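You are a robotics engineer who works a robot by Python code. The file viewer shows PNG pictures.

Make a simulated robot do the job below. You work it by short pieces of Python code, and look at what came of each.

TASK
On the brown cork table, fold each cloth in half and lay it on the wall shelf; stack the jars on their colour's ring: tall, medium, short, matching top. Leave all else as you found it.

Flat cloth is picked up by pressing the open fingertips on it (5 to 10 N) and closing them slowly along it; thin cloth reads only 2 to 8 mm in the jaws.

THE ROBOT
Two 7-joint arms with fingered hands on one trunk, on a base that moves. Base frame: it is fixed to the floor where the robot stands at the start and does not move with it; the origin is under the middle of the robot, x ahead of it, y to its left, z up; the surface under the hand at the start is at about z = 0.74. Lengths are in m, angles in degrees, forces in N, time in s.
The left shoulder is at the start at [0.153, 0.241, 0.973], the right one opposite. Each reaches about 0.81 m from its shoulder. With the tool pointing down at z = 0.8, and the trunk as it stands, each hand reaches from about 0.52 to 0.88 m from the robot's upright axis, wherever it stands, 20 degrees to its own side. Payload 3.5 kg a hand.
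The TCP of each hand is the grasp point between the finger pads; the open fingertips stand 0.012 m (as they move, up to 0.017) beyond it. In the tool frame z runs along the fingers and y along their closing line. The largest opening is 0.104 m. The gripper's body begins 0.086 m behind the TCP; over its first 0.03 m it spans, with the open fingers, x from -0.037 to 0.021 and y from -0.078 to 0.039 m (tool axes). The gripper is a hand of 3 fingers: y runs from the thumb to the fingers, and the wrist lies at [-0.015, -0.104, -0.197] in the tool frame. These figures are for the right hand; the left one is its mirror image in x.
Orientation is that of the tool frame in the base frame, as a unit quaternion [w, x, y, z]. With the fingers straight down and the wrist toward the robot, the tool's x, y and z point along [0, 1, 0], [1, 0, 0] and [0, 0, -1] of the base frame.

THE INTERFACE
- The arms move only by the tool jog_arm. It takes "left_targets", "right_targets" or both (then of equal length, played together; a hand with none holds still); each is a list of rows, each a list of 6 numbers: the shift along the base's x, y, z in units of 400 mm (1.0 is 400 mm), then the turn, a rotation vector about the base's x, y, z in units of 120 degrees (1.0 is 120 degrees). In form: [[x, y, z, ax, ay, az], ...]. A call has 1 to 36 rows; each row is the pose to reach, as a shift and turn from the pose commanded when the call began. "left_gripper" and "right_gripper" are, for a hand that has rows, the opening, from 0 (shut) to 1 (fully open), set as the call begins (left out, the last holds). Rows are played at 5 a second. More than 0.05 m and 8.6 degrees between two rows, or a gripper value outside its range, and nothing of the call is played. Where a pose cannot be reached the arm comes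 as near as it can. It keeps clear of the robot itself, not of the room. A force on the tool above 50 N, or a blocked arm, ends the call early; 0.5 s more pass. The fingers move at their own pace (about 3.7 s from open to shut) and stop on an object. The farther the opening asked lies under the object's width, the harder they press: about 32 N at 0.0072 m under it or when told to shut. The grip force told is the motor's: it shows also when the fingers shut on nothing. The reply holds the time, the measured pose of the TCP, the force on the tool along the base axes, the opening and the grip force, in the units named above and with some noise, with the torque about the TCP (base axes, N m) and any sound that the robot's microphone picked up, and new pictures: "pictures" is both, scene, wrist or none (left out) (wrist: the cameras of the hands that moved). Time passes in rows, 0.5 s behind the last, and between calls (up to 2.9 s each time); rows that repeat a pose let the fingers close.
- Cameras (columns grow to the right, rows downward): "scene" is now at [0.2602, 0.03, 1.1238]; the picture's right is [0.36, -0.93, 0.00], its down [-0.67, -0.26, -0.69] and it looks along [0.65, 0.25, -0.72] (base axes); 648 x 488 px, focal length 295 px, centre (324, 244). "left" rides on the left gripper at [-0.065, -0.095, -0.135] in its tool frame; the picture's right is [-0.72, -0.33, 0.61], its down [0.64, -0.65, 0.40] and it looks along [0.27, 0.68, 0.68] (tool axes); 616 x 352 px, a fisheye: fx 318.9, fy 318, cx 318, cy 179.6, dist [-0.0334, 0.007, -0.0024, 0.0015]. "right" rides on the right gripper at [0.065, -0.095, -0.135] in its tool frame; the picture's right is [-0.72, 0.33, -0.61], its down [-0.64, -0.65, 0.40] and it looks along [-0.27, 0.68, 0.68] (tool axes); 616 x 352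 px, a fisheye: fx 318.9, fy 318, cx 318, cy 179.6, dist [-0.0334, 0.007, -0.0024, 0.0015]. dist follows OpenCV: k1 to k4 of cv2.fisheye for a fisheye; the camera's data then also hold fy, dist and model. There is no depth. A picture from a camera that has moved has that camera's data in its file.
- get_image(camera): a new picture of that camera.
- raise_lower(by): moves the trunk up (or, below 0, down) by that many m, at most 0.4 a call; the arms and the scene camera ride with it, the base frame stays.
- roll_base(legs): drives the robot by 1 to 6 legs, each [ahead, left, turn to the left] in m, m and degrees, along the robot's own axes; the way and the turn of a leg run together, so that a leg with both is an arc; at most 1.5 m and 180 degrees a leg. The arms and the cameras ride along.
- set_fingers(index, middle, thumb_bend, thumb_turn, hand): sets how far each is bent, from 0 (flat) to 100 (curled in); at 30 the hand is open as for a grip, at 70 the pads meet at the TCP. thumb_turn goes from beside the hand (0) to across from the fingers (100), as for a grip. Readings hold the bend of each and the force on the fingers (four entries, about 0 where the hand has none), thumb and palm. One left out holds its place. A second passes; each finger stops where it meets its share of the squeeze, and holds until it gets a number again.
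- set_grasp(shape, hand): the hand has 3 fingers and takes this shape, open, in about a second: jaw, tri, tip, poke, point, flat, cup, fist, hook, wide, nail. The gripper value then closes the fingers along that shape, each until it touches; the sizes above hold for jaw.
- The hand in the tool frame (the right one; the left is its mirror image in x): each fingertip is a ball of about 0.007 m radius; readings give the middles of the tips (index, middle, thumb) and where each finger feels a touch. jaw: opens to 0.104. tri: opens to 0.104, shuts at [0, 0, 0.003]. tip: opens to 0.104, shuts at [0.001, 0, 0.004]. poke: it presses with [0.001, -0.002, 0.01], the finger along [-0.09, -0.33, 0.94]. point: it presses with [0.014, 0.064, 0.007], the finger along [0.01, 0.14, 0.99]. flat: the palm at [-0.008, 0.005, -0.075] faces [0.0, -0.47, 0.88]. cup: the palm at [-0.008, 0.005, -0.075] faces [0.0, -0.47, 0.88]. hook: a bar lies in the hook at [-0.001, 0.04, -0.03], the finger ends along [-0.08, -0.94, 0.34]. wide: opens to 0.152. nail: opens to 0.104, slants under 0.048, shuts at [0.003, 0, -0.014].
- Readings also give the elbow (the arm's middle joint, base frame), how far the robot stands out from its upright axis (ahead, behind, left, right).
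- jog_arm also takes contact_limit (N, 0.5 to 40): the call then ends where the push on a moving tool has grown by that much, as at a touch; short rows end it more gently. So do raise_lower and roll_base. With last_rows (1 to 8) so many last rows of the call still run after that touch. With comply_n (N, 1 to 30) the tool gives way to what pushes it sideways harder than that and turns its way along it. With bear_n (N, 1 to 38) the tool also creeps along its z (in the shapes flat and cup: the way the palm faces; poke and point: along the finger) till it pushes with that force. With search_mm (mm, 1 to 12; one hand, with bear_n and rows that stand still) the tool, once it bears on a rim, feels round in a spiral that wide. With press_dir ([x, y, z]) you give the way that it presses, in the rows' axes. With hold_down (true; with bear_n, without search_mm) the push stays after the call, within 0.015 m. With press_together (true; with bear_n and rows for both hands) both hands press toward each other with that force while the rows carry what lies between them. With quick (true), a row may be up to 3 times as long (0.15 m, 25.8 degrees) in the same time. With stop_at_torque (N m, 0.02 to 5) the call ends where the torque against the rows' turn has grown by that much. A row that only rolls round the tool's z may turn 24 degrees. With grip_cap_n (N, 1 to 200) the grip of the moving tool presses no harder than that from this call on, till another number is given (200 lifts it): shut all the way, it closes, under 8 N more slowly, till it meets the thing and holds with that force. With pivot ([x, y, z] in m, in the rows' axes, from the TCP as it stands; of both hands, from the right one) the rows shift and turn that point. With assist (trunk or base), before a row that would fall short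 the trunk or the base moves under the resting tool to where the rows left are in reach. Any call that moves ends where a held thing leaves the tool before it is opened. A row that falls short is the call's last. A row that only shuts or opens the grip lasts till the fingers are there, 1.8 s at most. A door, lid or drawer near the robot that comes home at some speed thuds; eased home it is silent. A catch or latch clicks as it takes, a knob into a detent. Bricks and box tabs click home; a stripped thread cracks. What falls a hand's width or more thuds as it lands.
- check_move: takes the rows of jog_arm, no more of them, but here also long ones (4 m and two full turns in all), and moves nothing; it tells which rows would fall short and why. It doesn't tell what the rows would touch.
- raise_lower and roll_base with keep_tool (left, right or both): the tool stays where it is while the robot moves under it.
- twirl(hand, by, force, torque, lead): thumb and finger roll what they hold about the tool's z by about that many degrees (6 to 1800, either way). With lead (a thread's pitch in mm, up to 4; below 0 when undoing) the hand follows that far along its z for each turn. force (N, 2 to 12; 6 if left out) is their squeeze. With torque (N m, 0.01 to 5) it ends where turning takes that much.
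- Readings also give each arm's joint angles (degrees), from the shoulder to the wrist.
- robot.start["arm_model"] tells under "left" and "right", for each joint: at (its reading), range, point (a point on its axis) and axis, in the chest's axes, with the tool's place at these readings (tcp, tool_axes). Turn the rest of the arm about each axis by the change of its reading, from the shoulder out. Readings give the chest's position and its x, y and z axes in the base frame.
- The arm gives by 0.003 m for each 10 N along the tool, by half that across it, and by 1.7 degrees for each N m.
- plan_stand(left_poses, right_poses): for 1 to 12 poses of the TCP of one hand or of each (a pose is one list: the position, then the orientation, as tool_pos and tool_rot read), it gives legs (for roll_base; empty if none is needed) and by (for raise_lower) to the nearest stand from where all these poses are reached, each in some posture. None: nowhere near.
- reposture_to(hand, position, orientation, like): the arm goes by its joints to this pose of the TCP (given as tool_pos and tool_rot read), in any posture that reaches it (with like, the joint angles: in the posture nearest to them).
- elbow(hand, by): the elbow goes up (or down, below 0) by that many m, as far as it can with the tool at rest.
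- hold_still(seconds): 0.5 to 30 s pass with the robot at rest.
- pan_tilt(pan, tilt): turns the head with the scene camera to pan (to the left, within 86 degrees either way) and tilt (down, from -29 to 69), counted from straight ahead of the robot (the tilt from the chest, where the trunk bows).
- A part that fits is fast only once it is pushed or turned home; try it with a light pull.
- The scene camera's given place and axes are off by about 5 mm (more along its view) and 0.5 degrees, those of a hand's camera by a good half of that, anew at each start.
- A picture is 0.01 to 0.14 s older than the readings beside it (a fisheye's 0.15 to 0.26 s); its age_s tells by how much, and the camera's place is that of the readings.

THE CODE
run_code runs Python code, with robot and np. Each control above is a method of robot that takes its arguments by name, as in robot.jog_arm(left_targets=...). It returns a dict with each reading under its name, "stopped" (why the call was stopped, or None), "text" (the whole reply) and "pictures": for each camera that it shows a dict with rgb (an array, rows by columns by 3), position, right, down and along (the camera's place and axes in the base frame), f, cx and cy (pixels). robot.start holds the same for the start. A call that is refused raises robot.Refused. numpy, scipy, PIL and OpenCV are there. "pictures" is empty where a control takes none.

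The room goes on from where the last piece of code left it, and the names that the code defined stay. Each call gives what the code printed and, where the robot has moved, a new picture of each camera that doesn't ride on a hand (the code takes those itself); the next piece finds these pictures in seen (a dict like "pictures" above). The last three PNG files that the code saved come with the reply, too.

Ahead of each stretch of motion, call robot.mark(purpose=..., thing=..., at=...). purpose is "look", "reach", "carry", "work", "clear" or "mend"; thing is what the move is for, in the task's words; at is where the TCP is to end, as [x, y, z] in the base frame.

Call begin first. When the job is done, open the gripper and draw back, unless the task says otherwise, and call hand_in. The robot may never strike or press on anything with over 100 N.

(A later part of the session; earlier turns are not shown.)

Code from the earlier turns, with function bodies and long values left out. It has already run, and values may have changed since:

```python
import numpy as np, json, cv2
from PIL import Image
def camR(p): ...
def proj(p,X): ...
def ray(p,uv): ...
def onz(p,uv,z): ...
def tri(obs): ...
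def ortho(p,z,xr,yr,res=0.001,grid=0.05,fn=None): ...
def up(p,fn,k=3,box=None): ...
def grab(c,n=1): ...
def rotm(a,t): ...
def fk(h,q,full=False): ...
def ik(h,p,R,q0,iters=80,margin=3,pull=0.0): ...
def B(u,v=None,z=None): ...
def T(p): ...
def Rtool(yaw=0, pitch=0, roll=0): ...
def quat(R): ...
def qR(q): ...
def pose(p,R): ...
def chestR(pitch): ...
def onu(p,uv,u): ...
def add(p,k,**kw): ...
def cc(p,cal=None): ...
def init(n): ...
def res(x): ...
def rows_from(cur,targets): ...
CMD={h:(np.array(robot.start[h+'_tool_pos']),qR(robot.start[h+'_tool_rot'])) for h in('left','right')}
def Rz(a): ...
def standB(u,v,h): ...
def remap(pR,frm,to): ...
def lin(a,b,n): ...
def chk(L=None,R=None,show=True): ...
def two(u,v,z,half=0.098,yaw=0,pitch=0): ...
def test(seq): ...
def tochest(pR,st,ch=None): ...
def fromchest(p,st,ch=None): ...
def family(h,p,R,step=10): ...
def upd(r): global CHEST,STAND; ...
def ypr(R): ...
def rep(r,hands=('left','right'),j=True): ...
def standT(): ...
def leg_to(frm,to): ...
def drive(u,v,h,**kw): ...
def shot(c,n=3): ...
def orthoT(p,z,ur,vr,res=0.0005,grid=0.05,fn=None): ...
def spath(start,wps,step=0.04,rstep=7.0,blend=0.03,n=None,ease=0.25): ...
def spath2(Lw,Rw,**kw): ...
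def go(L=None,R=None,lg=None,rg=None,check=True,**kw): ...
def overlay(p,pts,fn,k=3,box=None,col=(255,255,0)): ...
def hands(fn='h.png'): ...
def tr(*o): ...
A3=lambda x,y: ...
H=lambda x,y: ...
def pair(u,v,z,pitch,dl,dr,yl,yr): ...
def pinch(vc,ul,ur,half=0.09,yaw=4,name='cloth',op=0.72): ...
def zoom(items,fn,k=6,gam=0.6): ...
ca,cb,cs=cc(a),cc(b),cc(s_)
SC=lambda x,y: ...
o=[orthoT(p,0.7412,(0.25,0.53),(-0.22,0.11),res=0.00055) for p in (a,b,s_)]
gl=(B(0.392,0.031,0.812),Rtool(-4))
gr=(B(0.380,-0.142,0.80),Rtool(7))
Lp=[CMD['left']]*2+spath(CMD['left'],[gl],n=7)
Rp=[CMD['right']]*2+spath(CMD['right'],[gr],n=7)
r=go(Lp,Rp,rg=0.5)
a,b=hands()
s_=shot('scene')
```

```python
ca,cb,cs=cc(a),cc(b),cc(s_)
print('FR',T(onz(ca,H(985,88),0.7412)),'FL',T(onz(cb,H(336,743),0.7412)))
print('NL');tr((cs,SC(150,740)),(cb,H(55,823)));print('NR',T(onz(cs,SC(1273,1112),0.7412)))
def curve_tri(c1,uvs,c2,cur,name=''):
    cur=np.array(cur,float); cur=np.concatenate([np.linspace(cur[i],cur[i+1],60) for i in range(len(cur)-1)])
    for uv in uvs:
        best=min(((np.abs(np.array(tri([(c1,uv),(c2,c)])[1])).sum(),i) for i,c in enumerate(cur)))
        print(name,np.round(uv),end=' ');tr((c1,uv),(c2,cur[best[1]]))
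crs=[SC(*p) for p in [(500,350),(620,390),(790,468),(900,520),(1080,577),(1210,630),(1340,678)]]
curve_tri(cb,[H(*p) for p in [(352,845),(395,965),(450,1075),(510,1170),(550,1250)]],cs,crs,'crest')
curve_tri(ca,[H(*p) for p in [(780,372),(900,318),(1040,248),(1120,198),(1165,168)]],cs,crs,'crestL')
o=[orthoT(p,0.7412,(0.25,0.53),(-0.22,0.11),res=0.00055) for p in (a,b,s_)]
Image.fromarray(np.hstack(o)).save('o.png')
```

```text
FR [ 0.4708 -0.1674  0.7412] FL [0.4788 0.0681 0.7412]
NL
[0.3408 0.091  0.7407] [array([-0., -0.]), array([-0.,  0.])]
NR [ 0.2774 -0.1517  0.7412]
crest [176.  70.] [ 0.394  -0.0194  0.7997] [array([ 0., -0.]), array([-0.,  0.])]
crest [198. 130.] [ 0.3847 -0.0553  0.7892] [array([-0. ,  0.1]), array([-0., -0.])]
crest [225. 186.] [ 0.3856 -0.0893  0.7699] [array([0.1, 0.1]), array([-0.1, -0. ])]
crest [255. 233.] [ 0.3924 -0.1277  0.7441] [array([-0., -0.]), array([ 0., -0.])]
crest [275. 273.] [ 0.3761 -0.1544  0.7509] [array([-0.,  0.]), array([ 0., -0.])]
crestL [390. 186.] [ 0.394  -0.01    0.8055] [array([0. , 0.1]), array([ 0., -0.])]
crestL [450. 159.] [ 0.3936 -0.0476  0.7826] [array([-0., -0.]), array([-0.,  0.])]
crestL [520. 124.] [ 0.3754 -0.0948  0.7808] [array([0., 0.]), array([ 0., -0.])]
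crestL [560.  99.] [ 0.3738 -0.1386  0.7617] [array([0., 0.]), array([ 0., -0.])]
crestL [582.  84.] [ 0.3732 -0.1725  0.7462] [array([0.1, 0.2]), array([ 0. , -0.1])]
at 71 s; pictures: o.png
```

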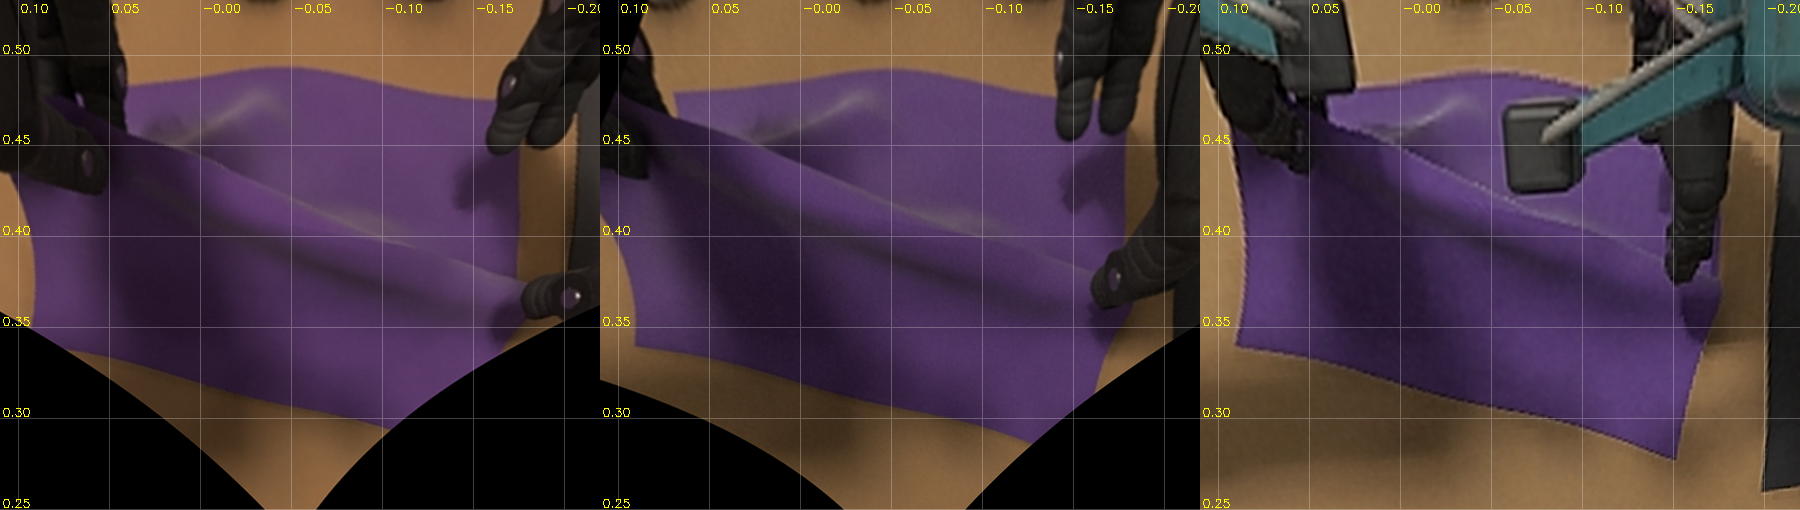

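```python
tgt=B(0.381,-0.133,0.7535)
robot.mark(purpose='mend',thing='purple cloth',at=[float(x) for x in tgt])
Rp=spath(CMD['right'],[(B(0.377,-0.133,0.79),Rtool(6)),(tgt,Rtool(6))],n=9,blend=0.008)
r=go(R=Rp,rg=0.64); rep(r,['right'])
a,b=hands(); s_=shot('scene'); zoom([(s_,(200,230,420,400))],'z2.png',k=7,gam=0.8)
```

```text
t 72.7 stopped: None
  right T [ 0.3812 -0.1332  0.7537] ypr [ 6.3  0.2 -0.3] F [0.0, -0.1, 0.3] M [0.01, 0.03, 0.03] w 0.0668 gf 0.1 ff [0.0, 0.0, 0.0, 0.1, 0.1, 0.0]
     tips [[0.0059, 0.0396, 0.0046], [-0.011, 0.0408, 0.0046], [-0.0002, -0.0407, 0.0032]] q [119.9, 23.5, -102.6, 117.7, -125.8, 79.3, -85.2]
  > right joints allow a turn about the tool's z of : [40.0, -60.0]
at 73 s; pictures: scene, h.png, z2.png
```

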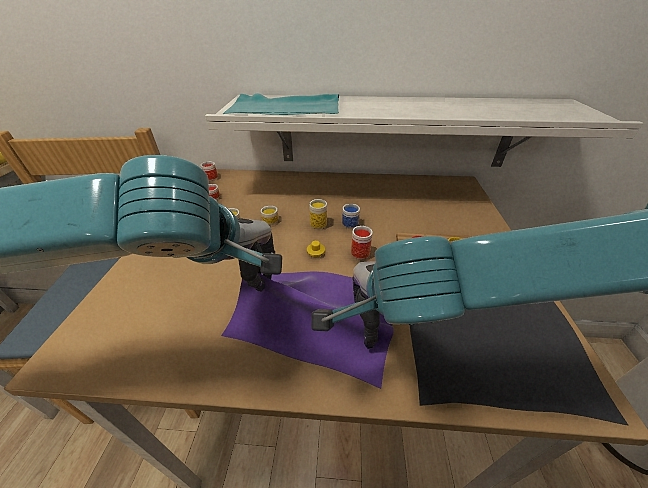

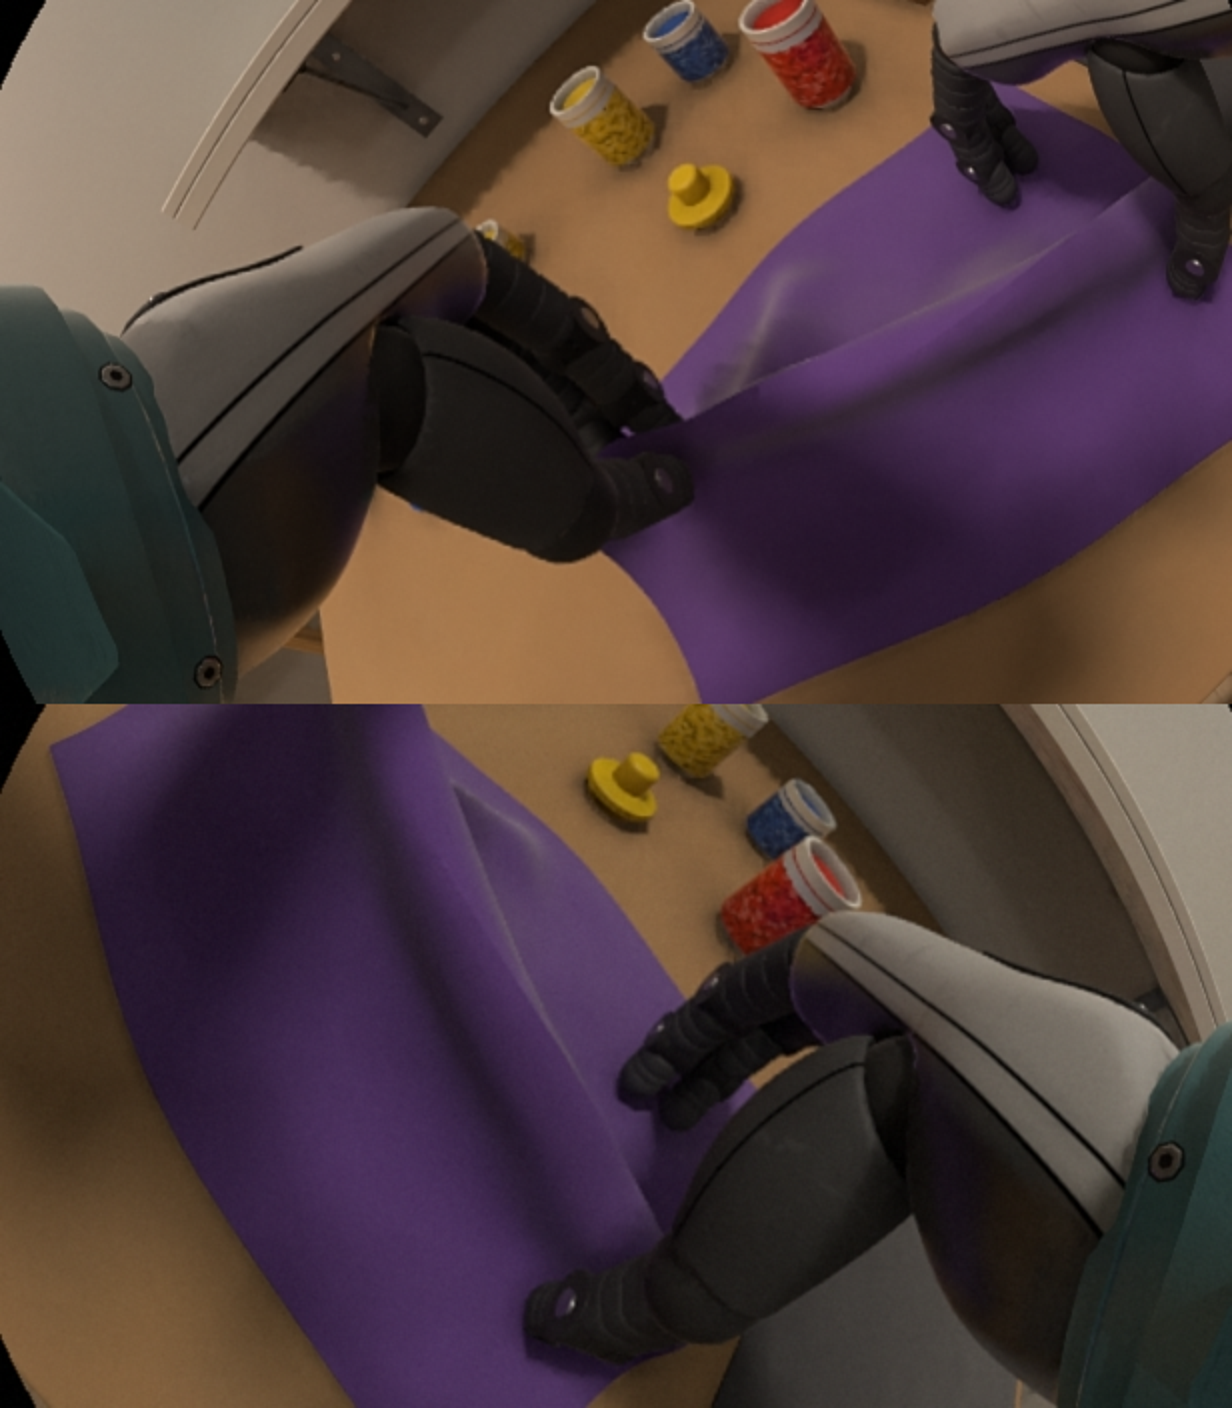

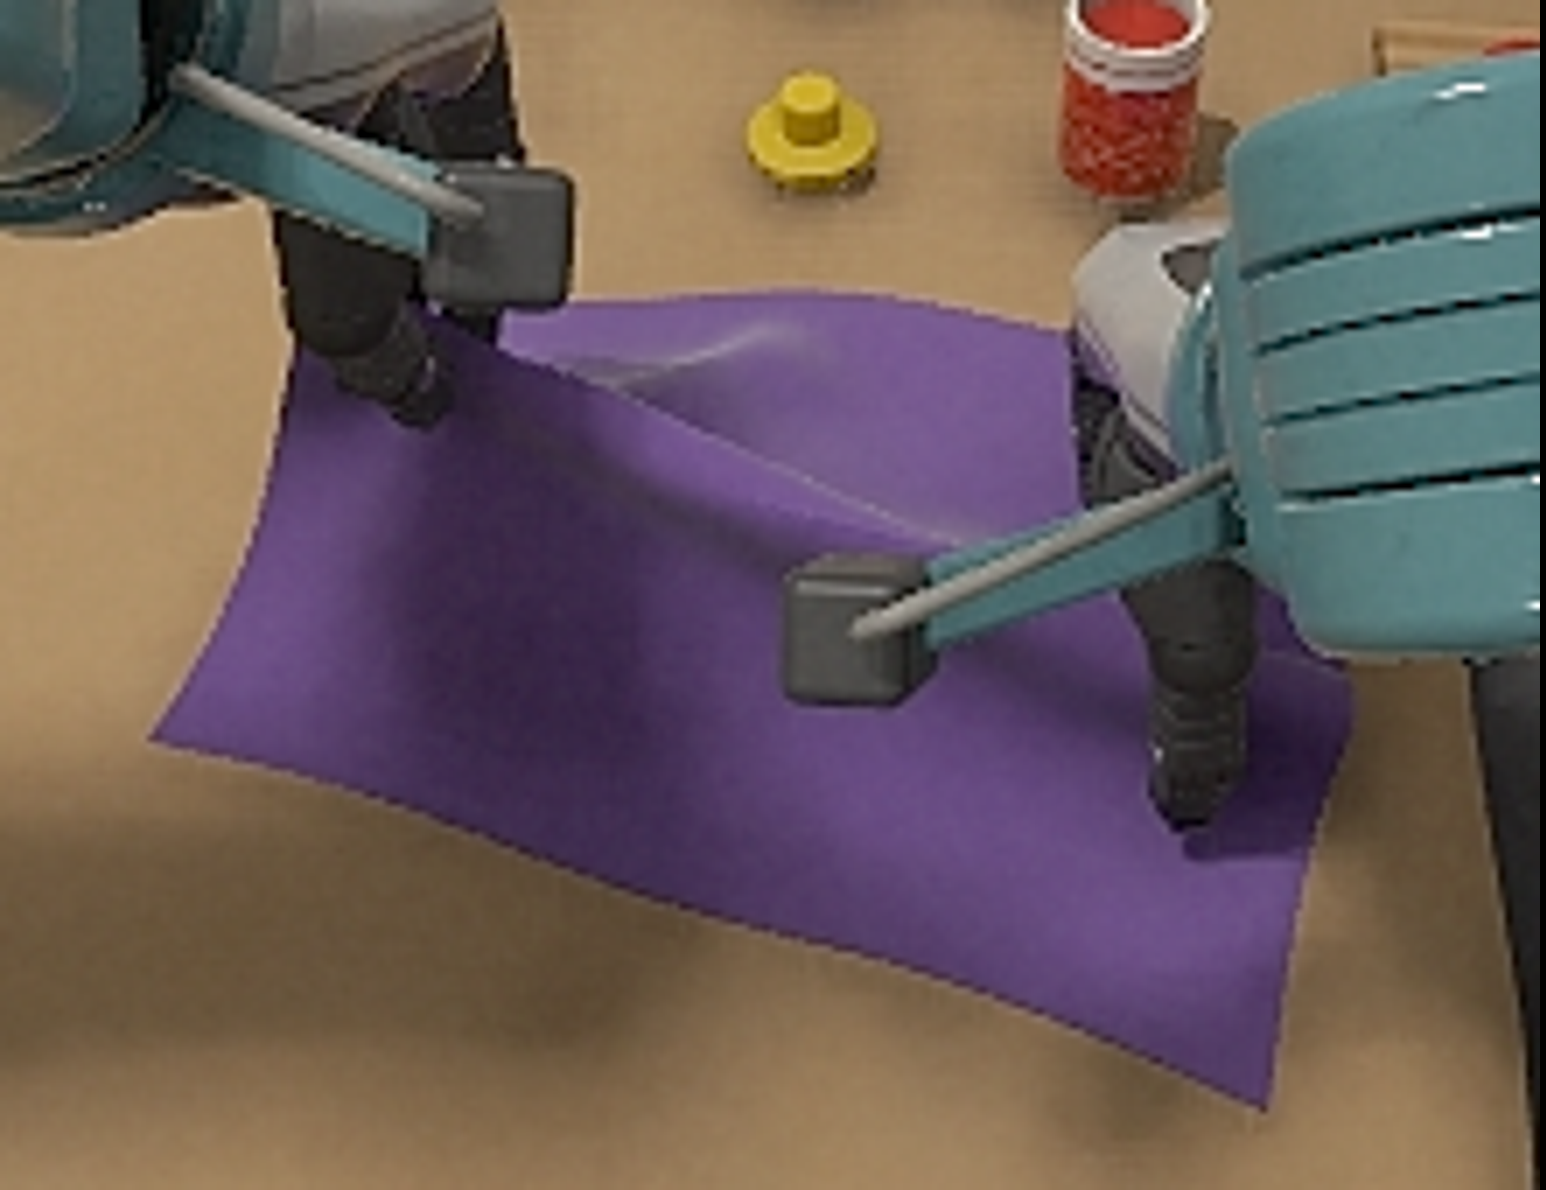

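```python
ca,cb,cs=cc(a),cc(b),cc(s_)
print('end');tr((ca,H(1158,181)),(cs,SC(1348,678)))
crl=[H(*p) for p in [(690,420),(780,375),(900,320),(1040,256),(1100,218),(1158,181)]]
curve_tri(cb,[H(*p) for p in [(457,800),(490,900),(535,995),(580,1080),(620,1160),(660,1232)]],ca,crl,'crest')
crs=[SC(*p) for p in [(500,350),(620,392),(790,468),(900,520),(960,542),(1130,600),(1345,672)]]
curve_tri(cb,[H(*p) for p in [(490,900),(535,995),(580,1080),(620,1160),(660,1232)]],cs,crs,'crestS')
zoom([(a,(450,20,616,170)),(b,(230,150,400,352))],'z.png',k=5)
```

```text
end
[ 0.3799 -0.1762  0.7329] [array([-0.9, -2.6]), array([-0.6,  1.2])]
crest [228.  48.] [ 0.3801 -0.0385  0.8065] [array([ 0., -0.]), array([0., 0.])]
crest [245.  98.] [ 0.3805 -0.0582  0.7934] [array([ 0., -0.]), array([0., 0.])]
crest [268. 146.] [ 0.3706 -0.0803  0.7932] [array([-0.1,  0. ]), array([-0. , -0.1])]
crest [290. 188.] [ 0.3644 -0.0992  0.792 ] [array([ 0.1, -0. ]), array([0., 0.])]
crest [310. 228.] [ 0.363  -0.1187  0.7844] [array([0., 0.]), array([-0.,  0.])]
crest [330. 264.] [ 0.3594 -0.1381  0.7801] [array([-0., -0.]), array([ 0., -0.])]
crestS [245.  98.] [ 0.3771 -0.0589  0.7966] [array([0.1, 0. ]), array([-0.,  0.])]
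crestS [268. 146.] [ 0.3668 -0.0802  0.7972] [array([-0. , -0.1]), array([0., 0.])]
crestS [290. 188.] [ 0.3631 -0.0989  0.7934] [array([ 0. , -0.1]), array([0., 0.])]
crestS [310. 228.] [ 0.3643 -0.1193  0.7828] [array([ 0. , -0.1]), array([0., 0.])]
crestS [330. 264.] [ 0.3626 -0.1404  0.7759] [array([ 0., -0.]), array([0., 0.])]
at 73 s; pictures: z.png
```

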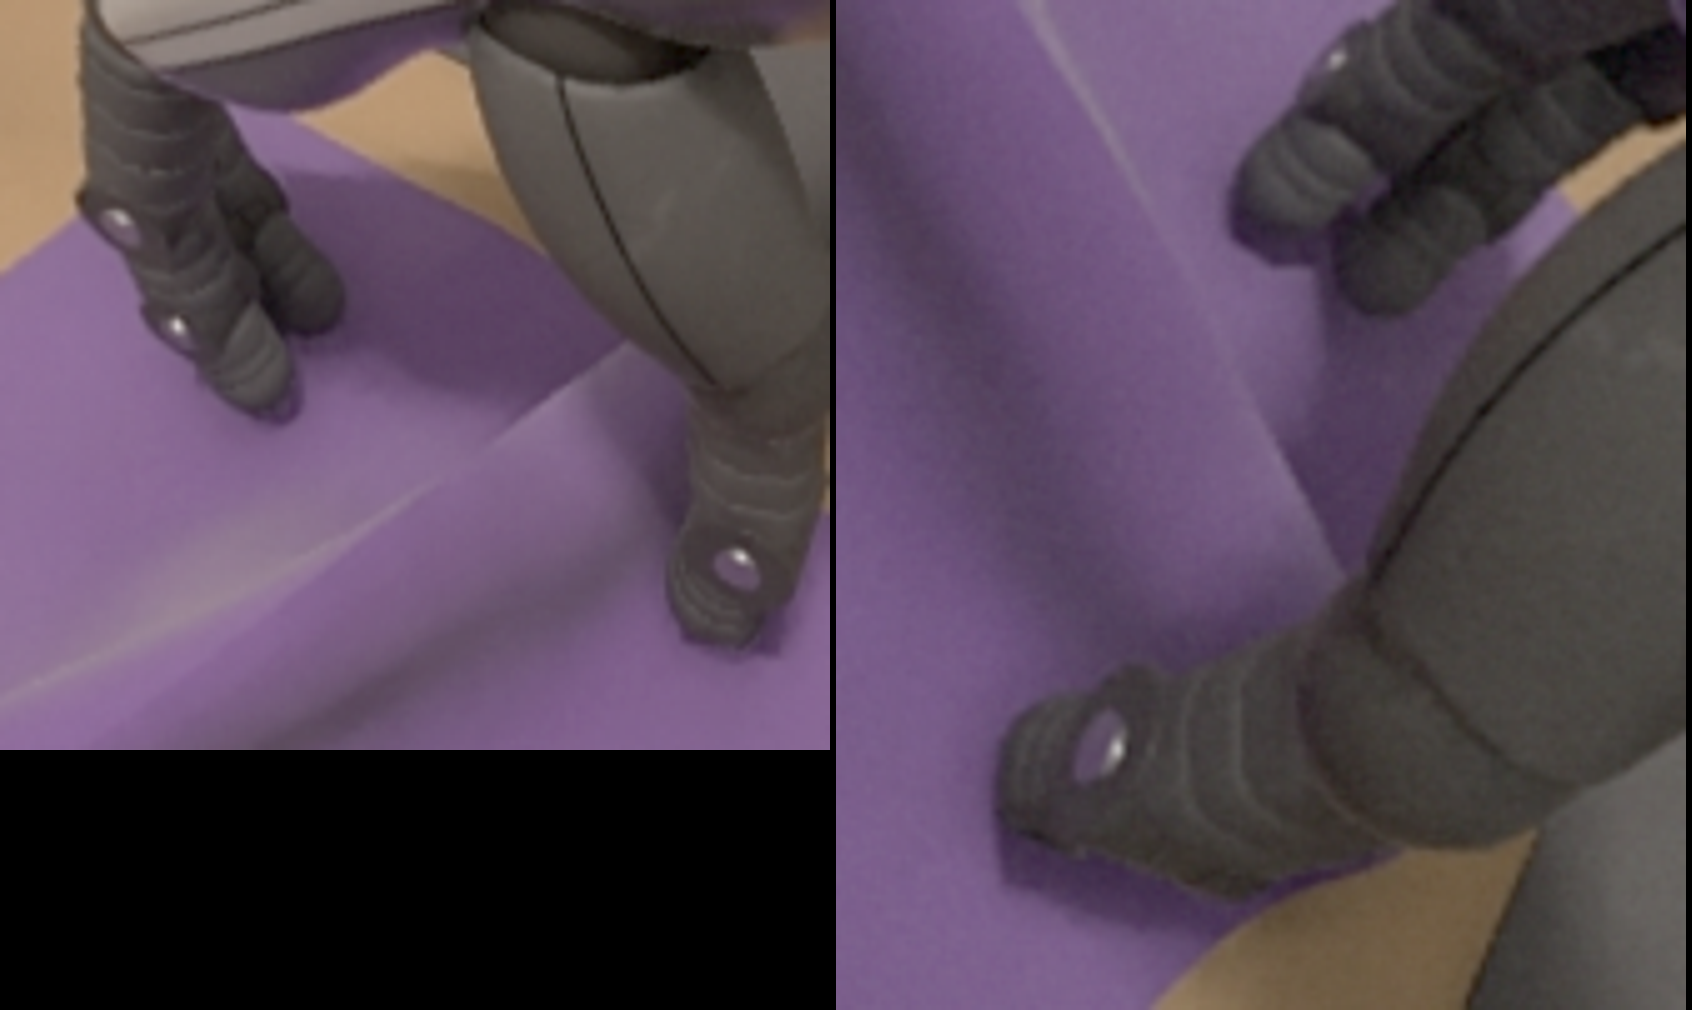

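```python
tgt=(B(0.378,-0.133,0.766),Rtool(6))
Rp=spath(CMD['right'],[tgt],n=3)+[tgt]*10
r=go(R=Rp,rg=0.015); rep(r)
a,b=hands(); s_=shot('scene'); zoom([(s_,(200,230,420,400))],'z2.png',k=7,gam=0.8)
o=[orthoT(p,0.7412,(0.25,0.53),(-0.22,0.11),res=0.00055) for p in (a,b,s_)]
Image.fromarray(np.hstack(o)).save('o.png')
```

```text
t 75.9 stopped: None
  left T [0.3917 0.0307 0.8117] ypr [-4.   0.  -0.4] F [0.3, -0.3, -0.4] M [0.04, 0.03, 0.01] w 0.0095 gf 9.7 ff [0.1, 0.0, 0.0, 0.0, 0.1, 0.0]
     tips [[-0.007, 0.0089, 0.0043], [0.0106, 0.0124, 0.0016], [-0.0004, -0.0057, 0.0012]] q [111.5, 42.1, -82.0, 123.7, 58.1, -87.6, 76.3]
  right T [ 0.3782 -0.1331  0.7653] ypr [ 5.8 -0.3  0.2] F [0.0, -0.4, -1.0] M [0.11, -0.06, 0.03] w 0.0 gf 9.9 ff [0.1, 0.0, 0.0, 0.0, 0.0, 0.0]
     tips [[0.006, -0.0006, 0.0027], [-0.0107, 0.0014, 0.0039], [-0.0014, -0.0035, 0.0026]] q [120.9, 23.9, -101.2, 118.3, -123.6, 80.1, -85.3]
  > left_mean force : [0.22, -0.25, -0.36]
  > right_mean force : [-0.11, -0.24, -1.02]
  > right joints allow a turn about the tool's z of : [40.0, -60.0]
at 76 s; pictures: scene, h.png, z2.png, o.png
```

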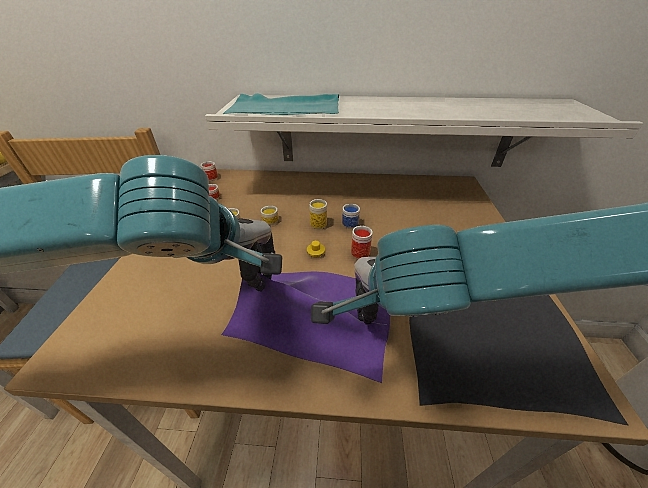

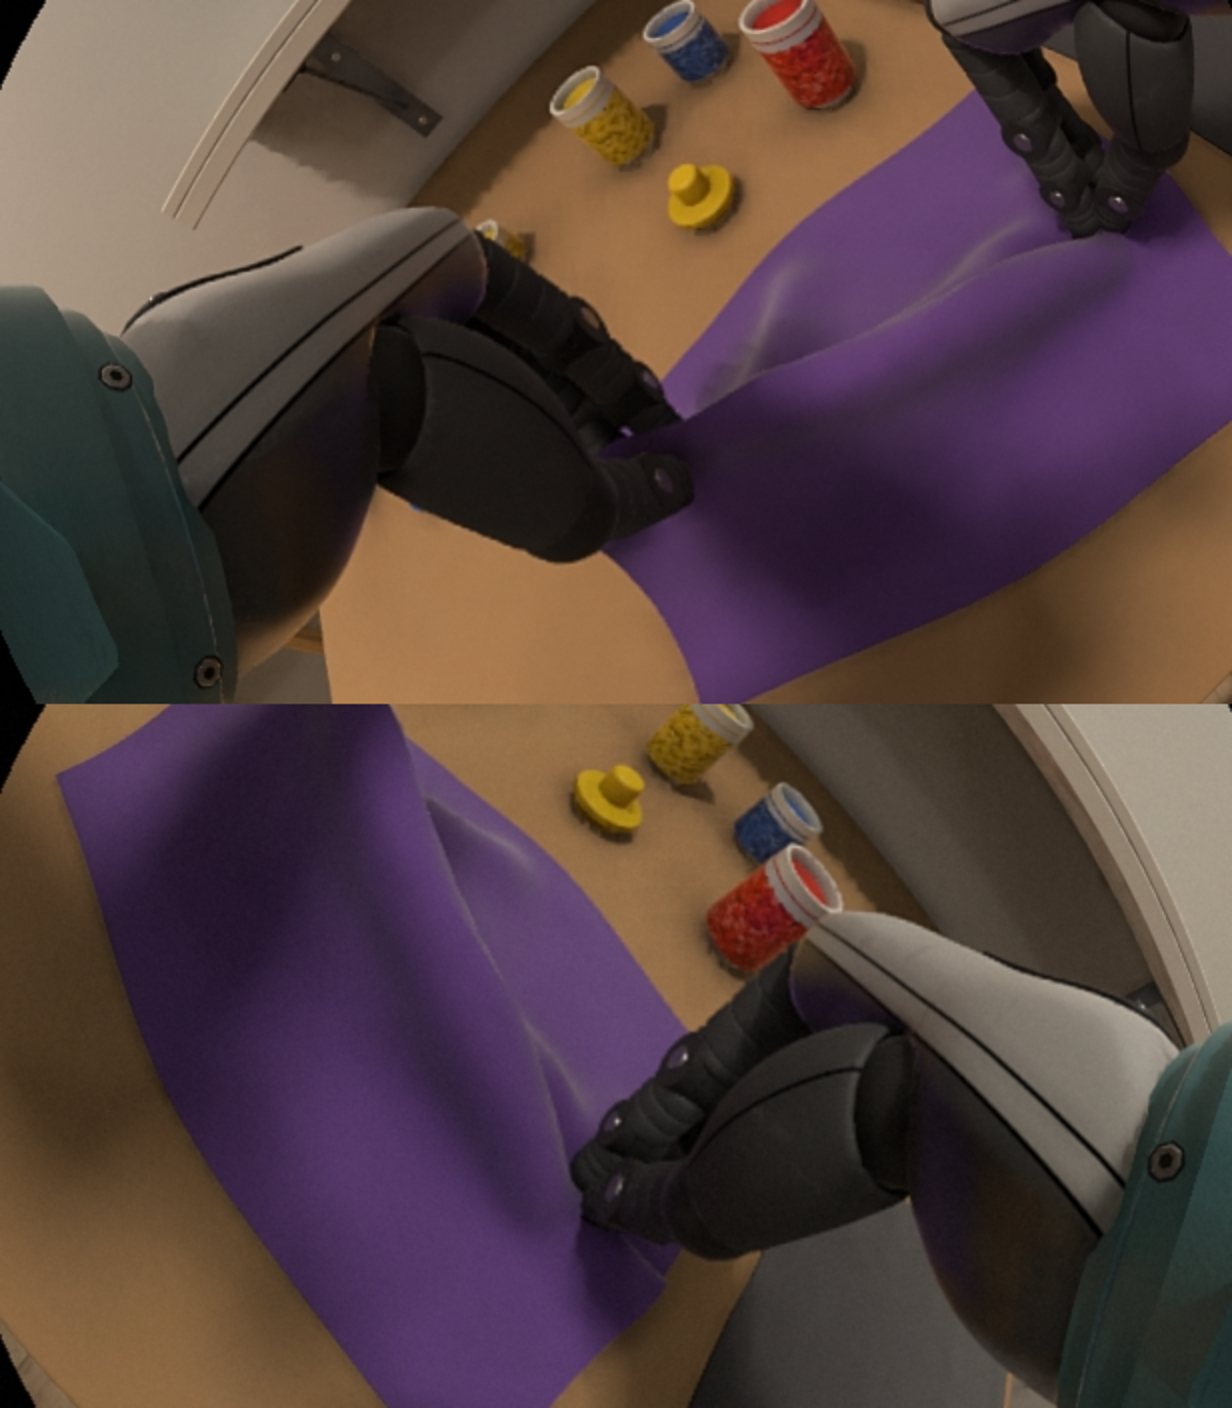

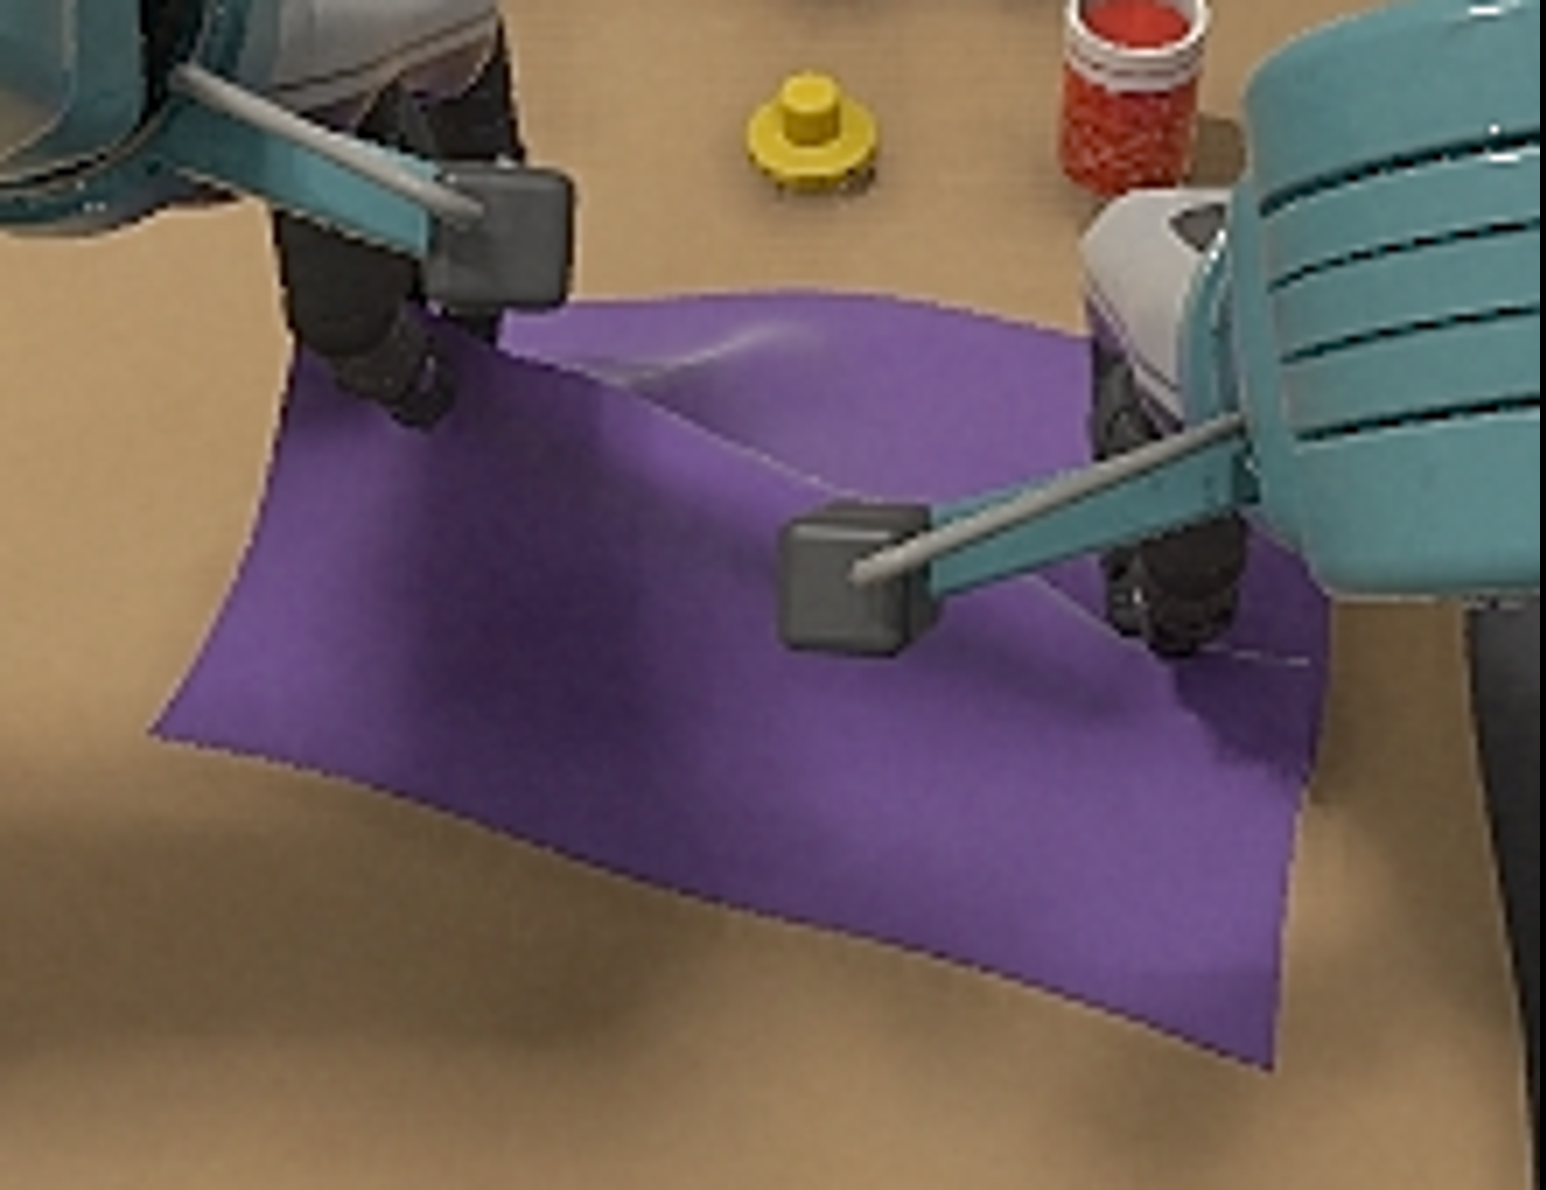

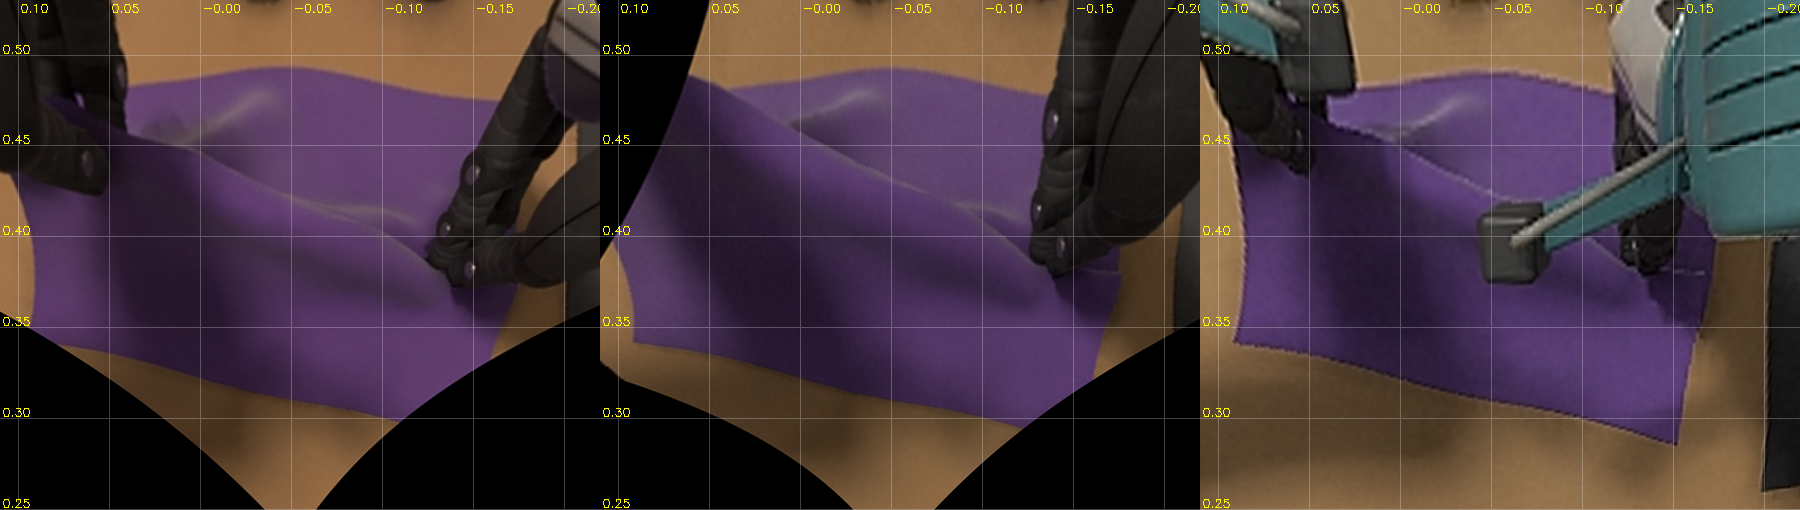

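```python
robot.mark(purpose='mend',thing='purple cloth',at=[float(x) for x in B(0.378,-0.133,0.754)])
tgt=(B(0.376,-0.133,0.795),Rtool(6))
r=go(R=spath(CMD['right'],[tgt],n=7),rg=0.45); rep(r,['right'])
a,b=hands(); s_=shot('scene'); zoom([(s_,(200,230,420,400))],'z2.png',k=7,gam=0.8)
o=[orthoT(p,0.7412,(0.25,0.53),(-0.22,0.11),res=0.00055) for p in (a,b,s_)]
Image.fromarray(np.hstack(o)).save('o.png')
```

```text
t 77.9 stopped: None
  right T [ 0.3757 -0.1332  0.7954] ypr [5.8 0.3 0.2] F [-0.4, -0.3, -0.7] M [0.08, -0.1, -0.01] w 0.0461 gf 0.1 ff [0.0, 0.1, 0.1, 0.1, 0.0, 0.1]
     tips [[0.006, 0.0301, 0.004], [-0.0115, 0.0295, 0.0043], [-0.0004, -0.032, 0.0036]] q [124.0, 24.4, -98.5, 119.1, -119.7, 82.0, -86.6]
  > right joints allow a turn about the tool's z of : [50.0, -60.0]
at 78 s; pictures: scene, h.png, z2.png, o.png
```

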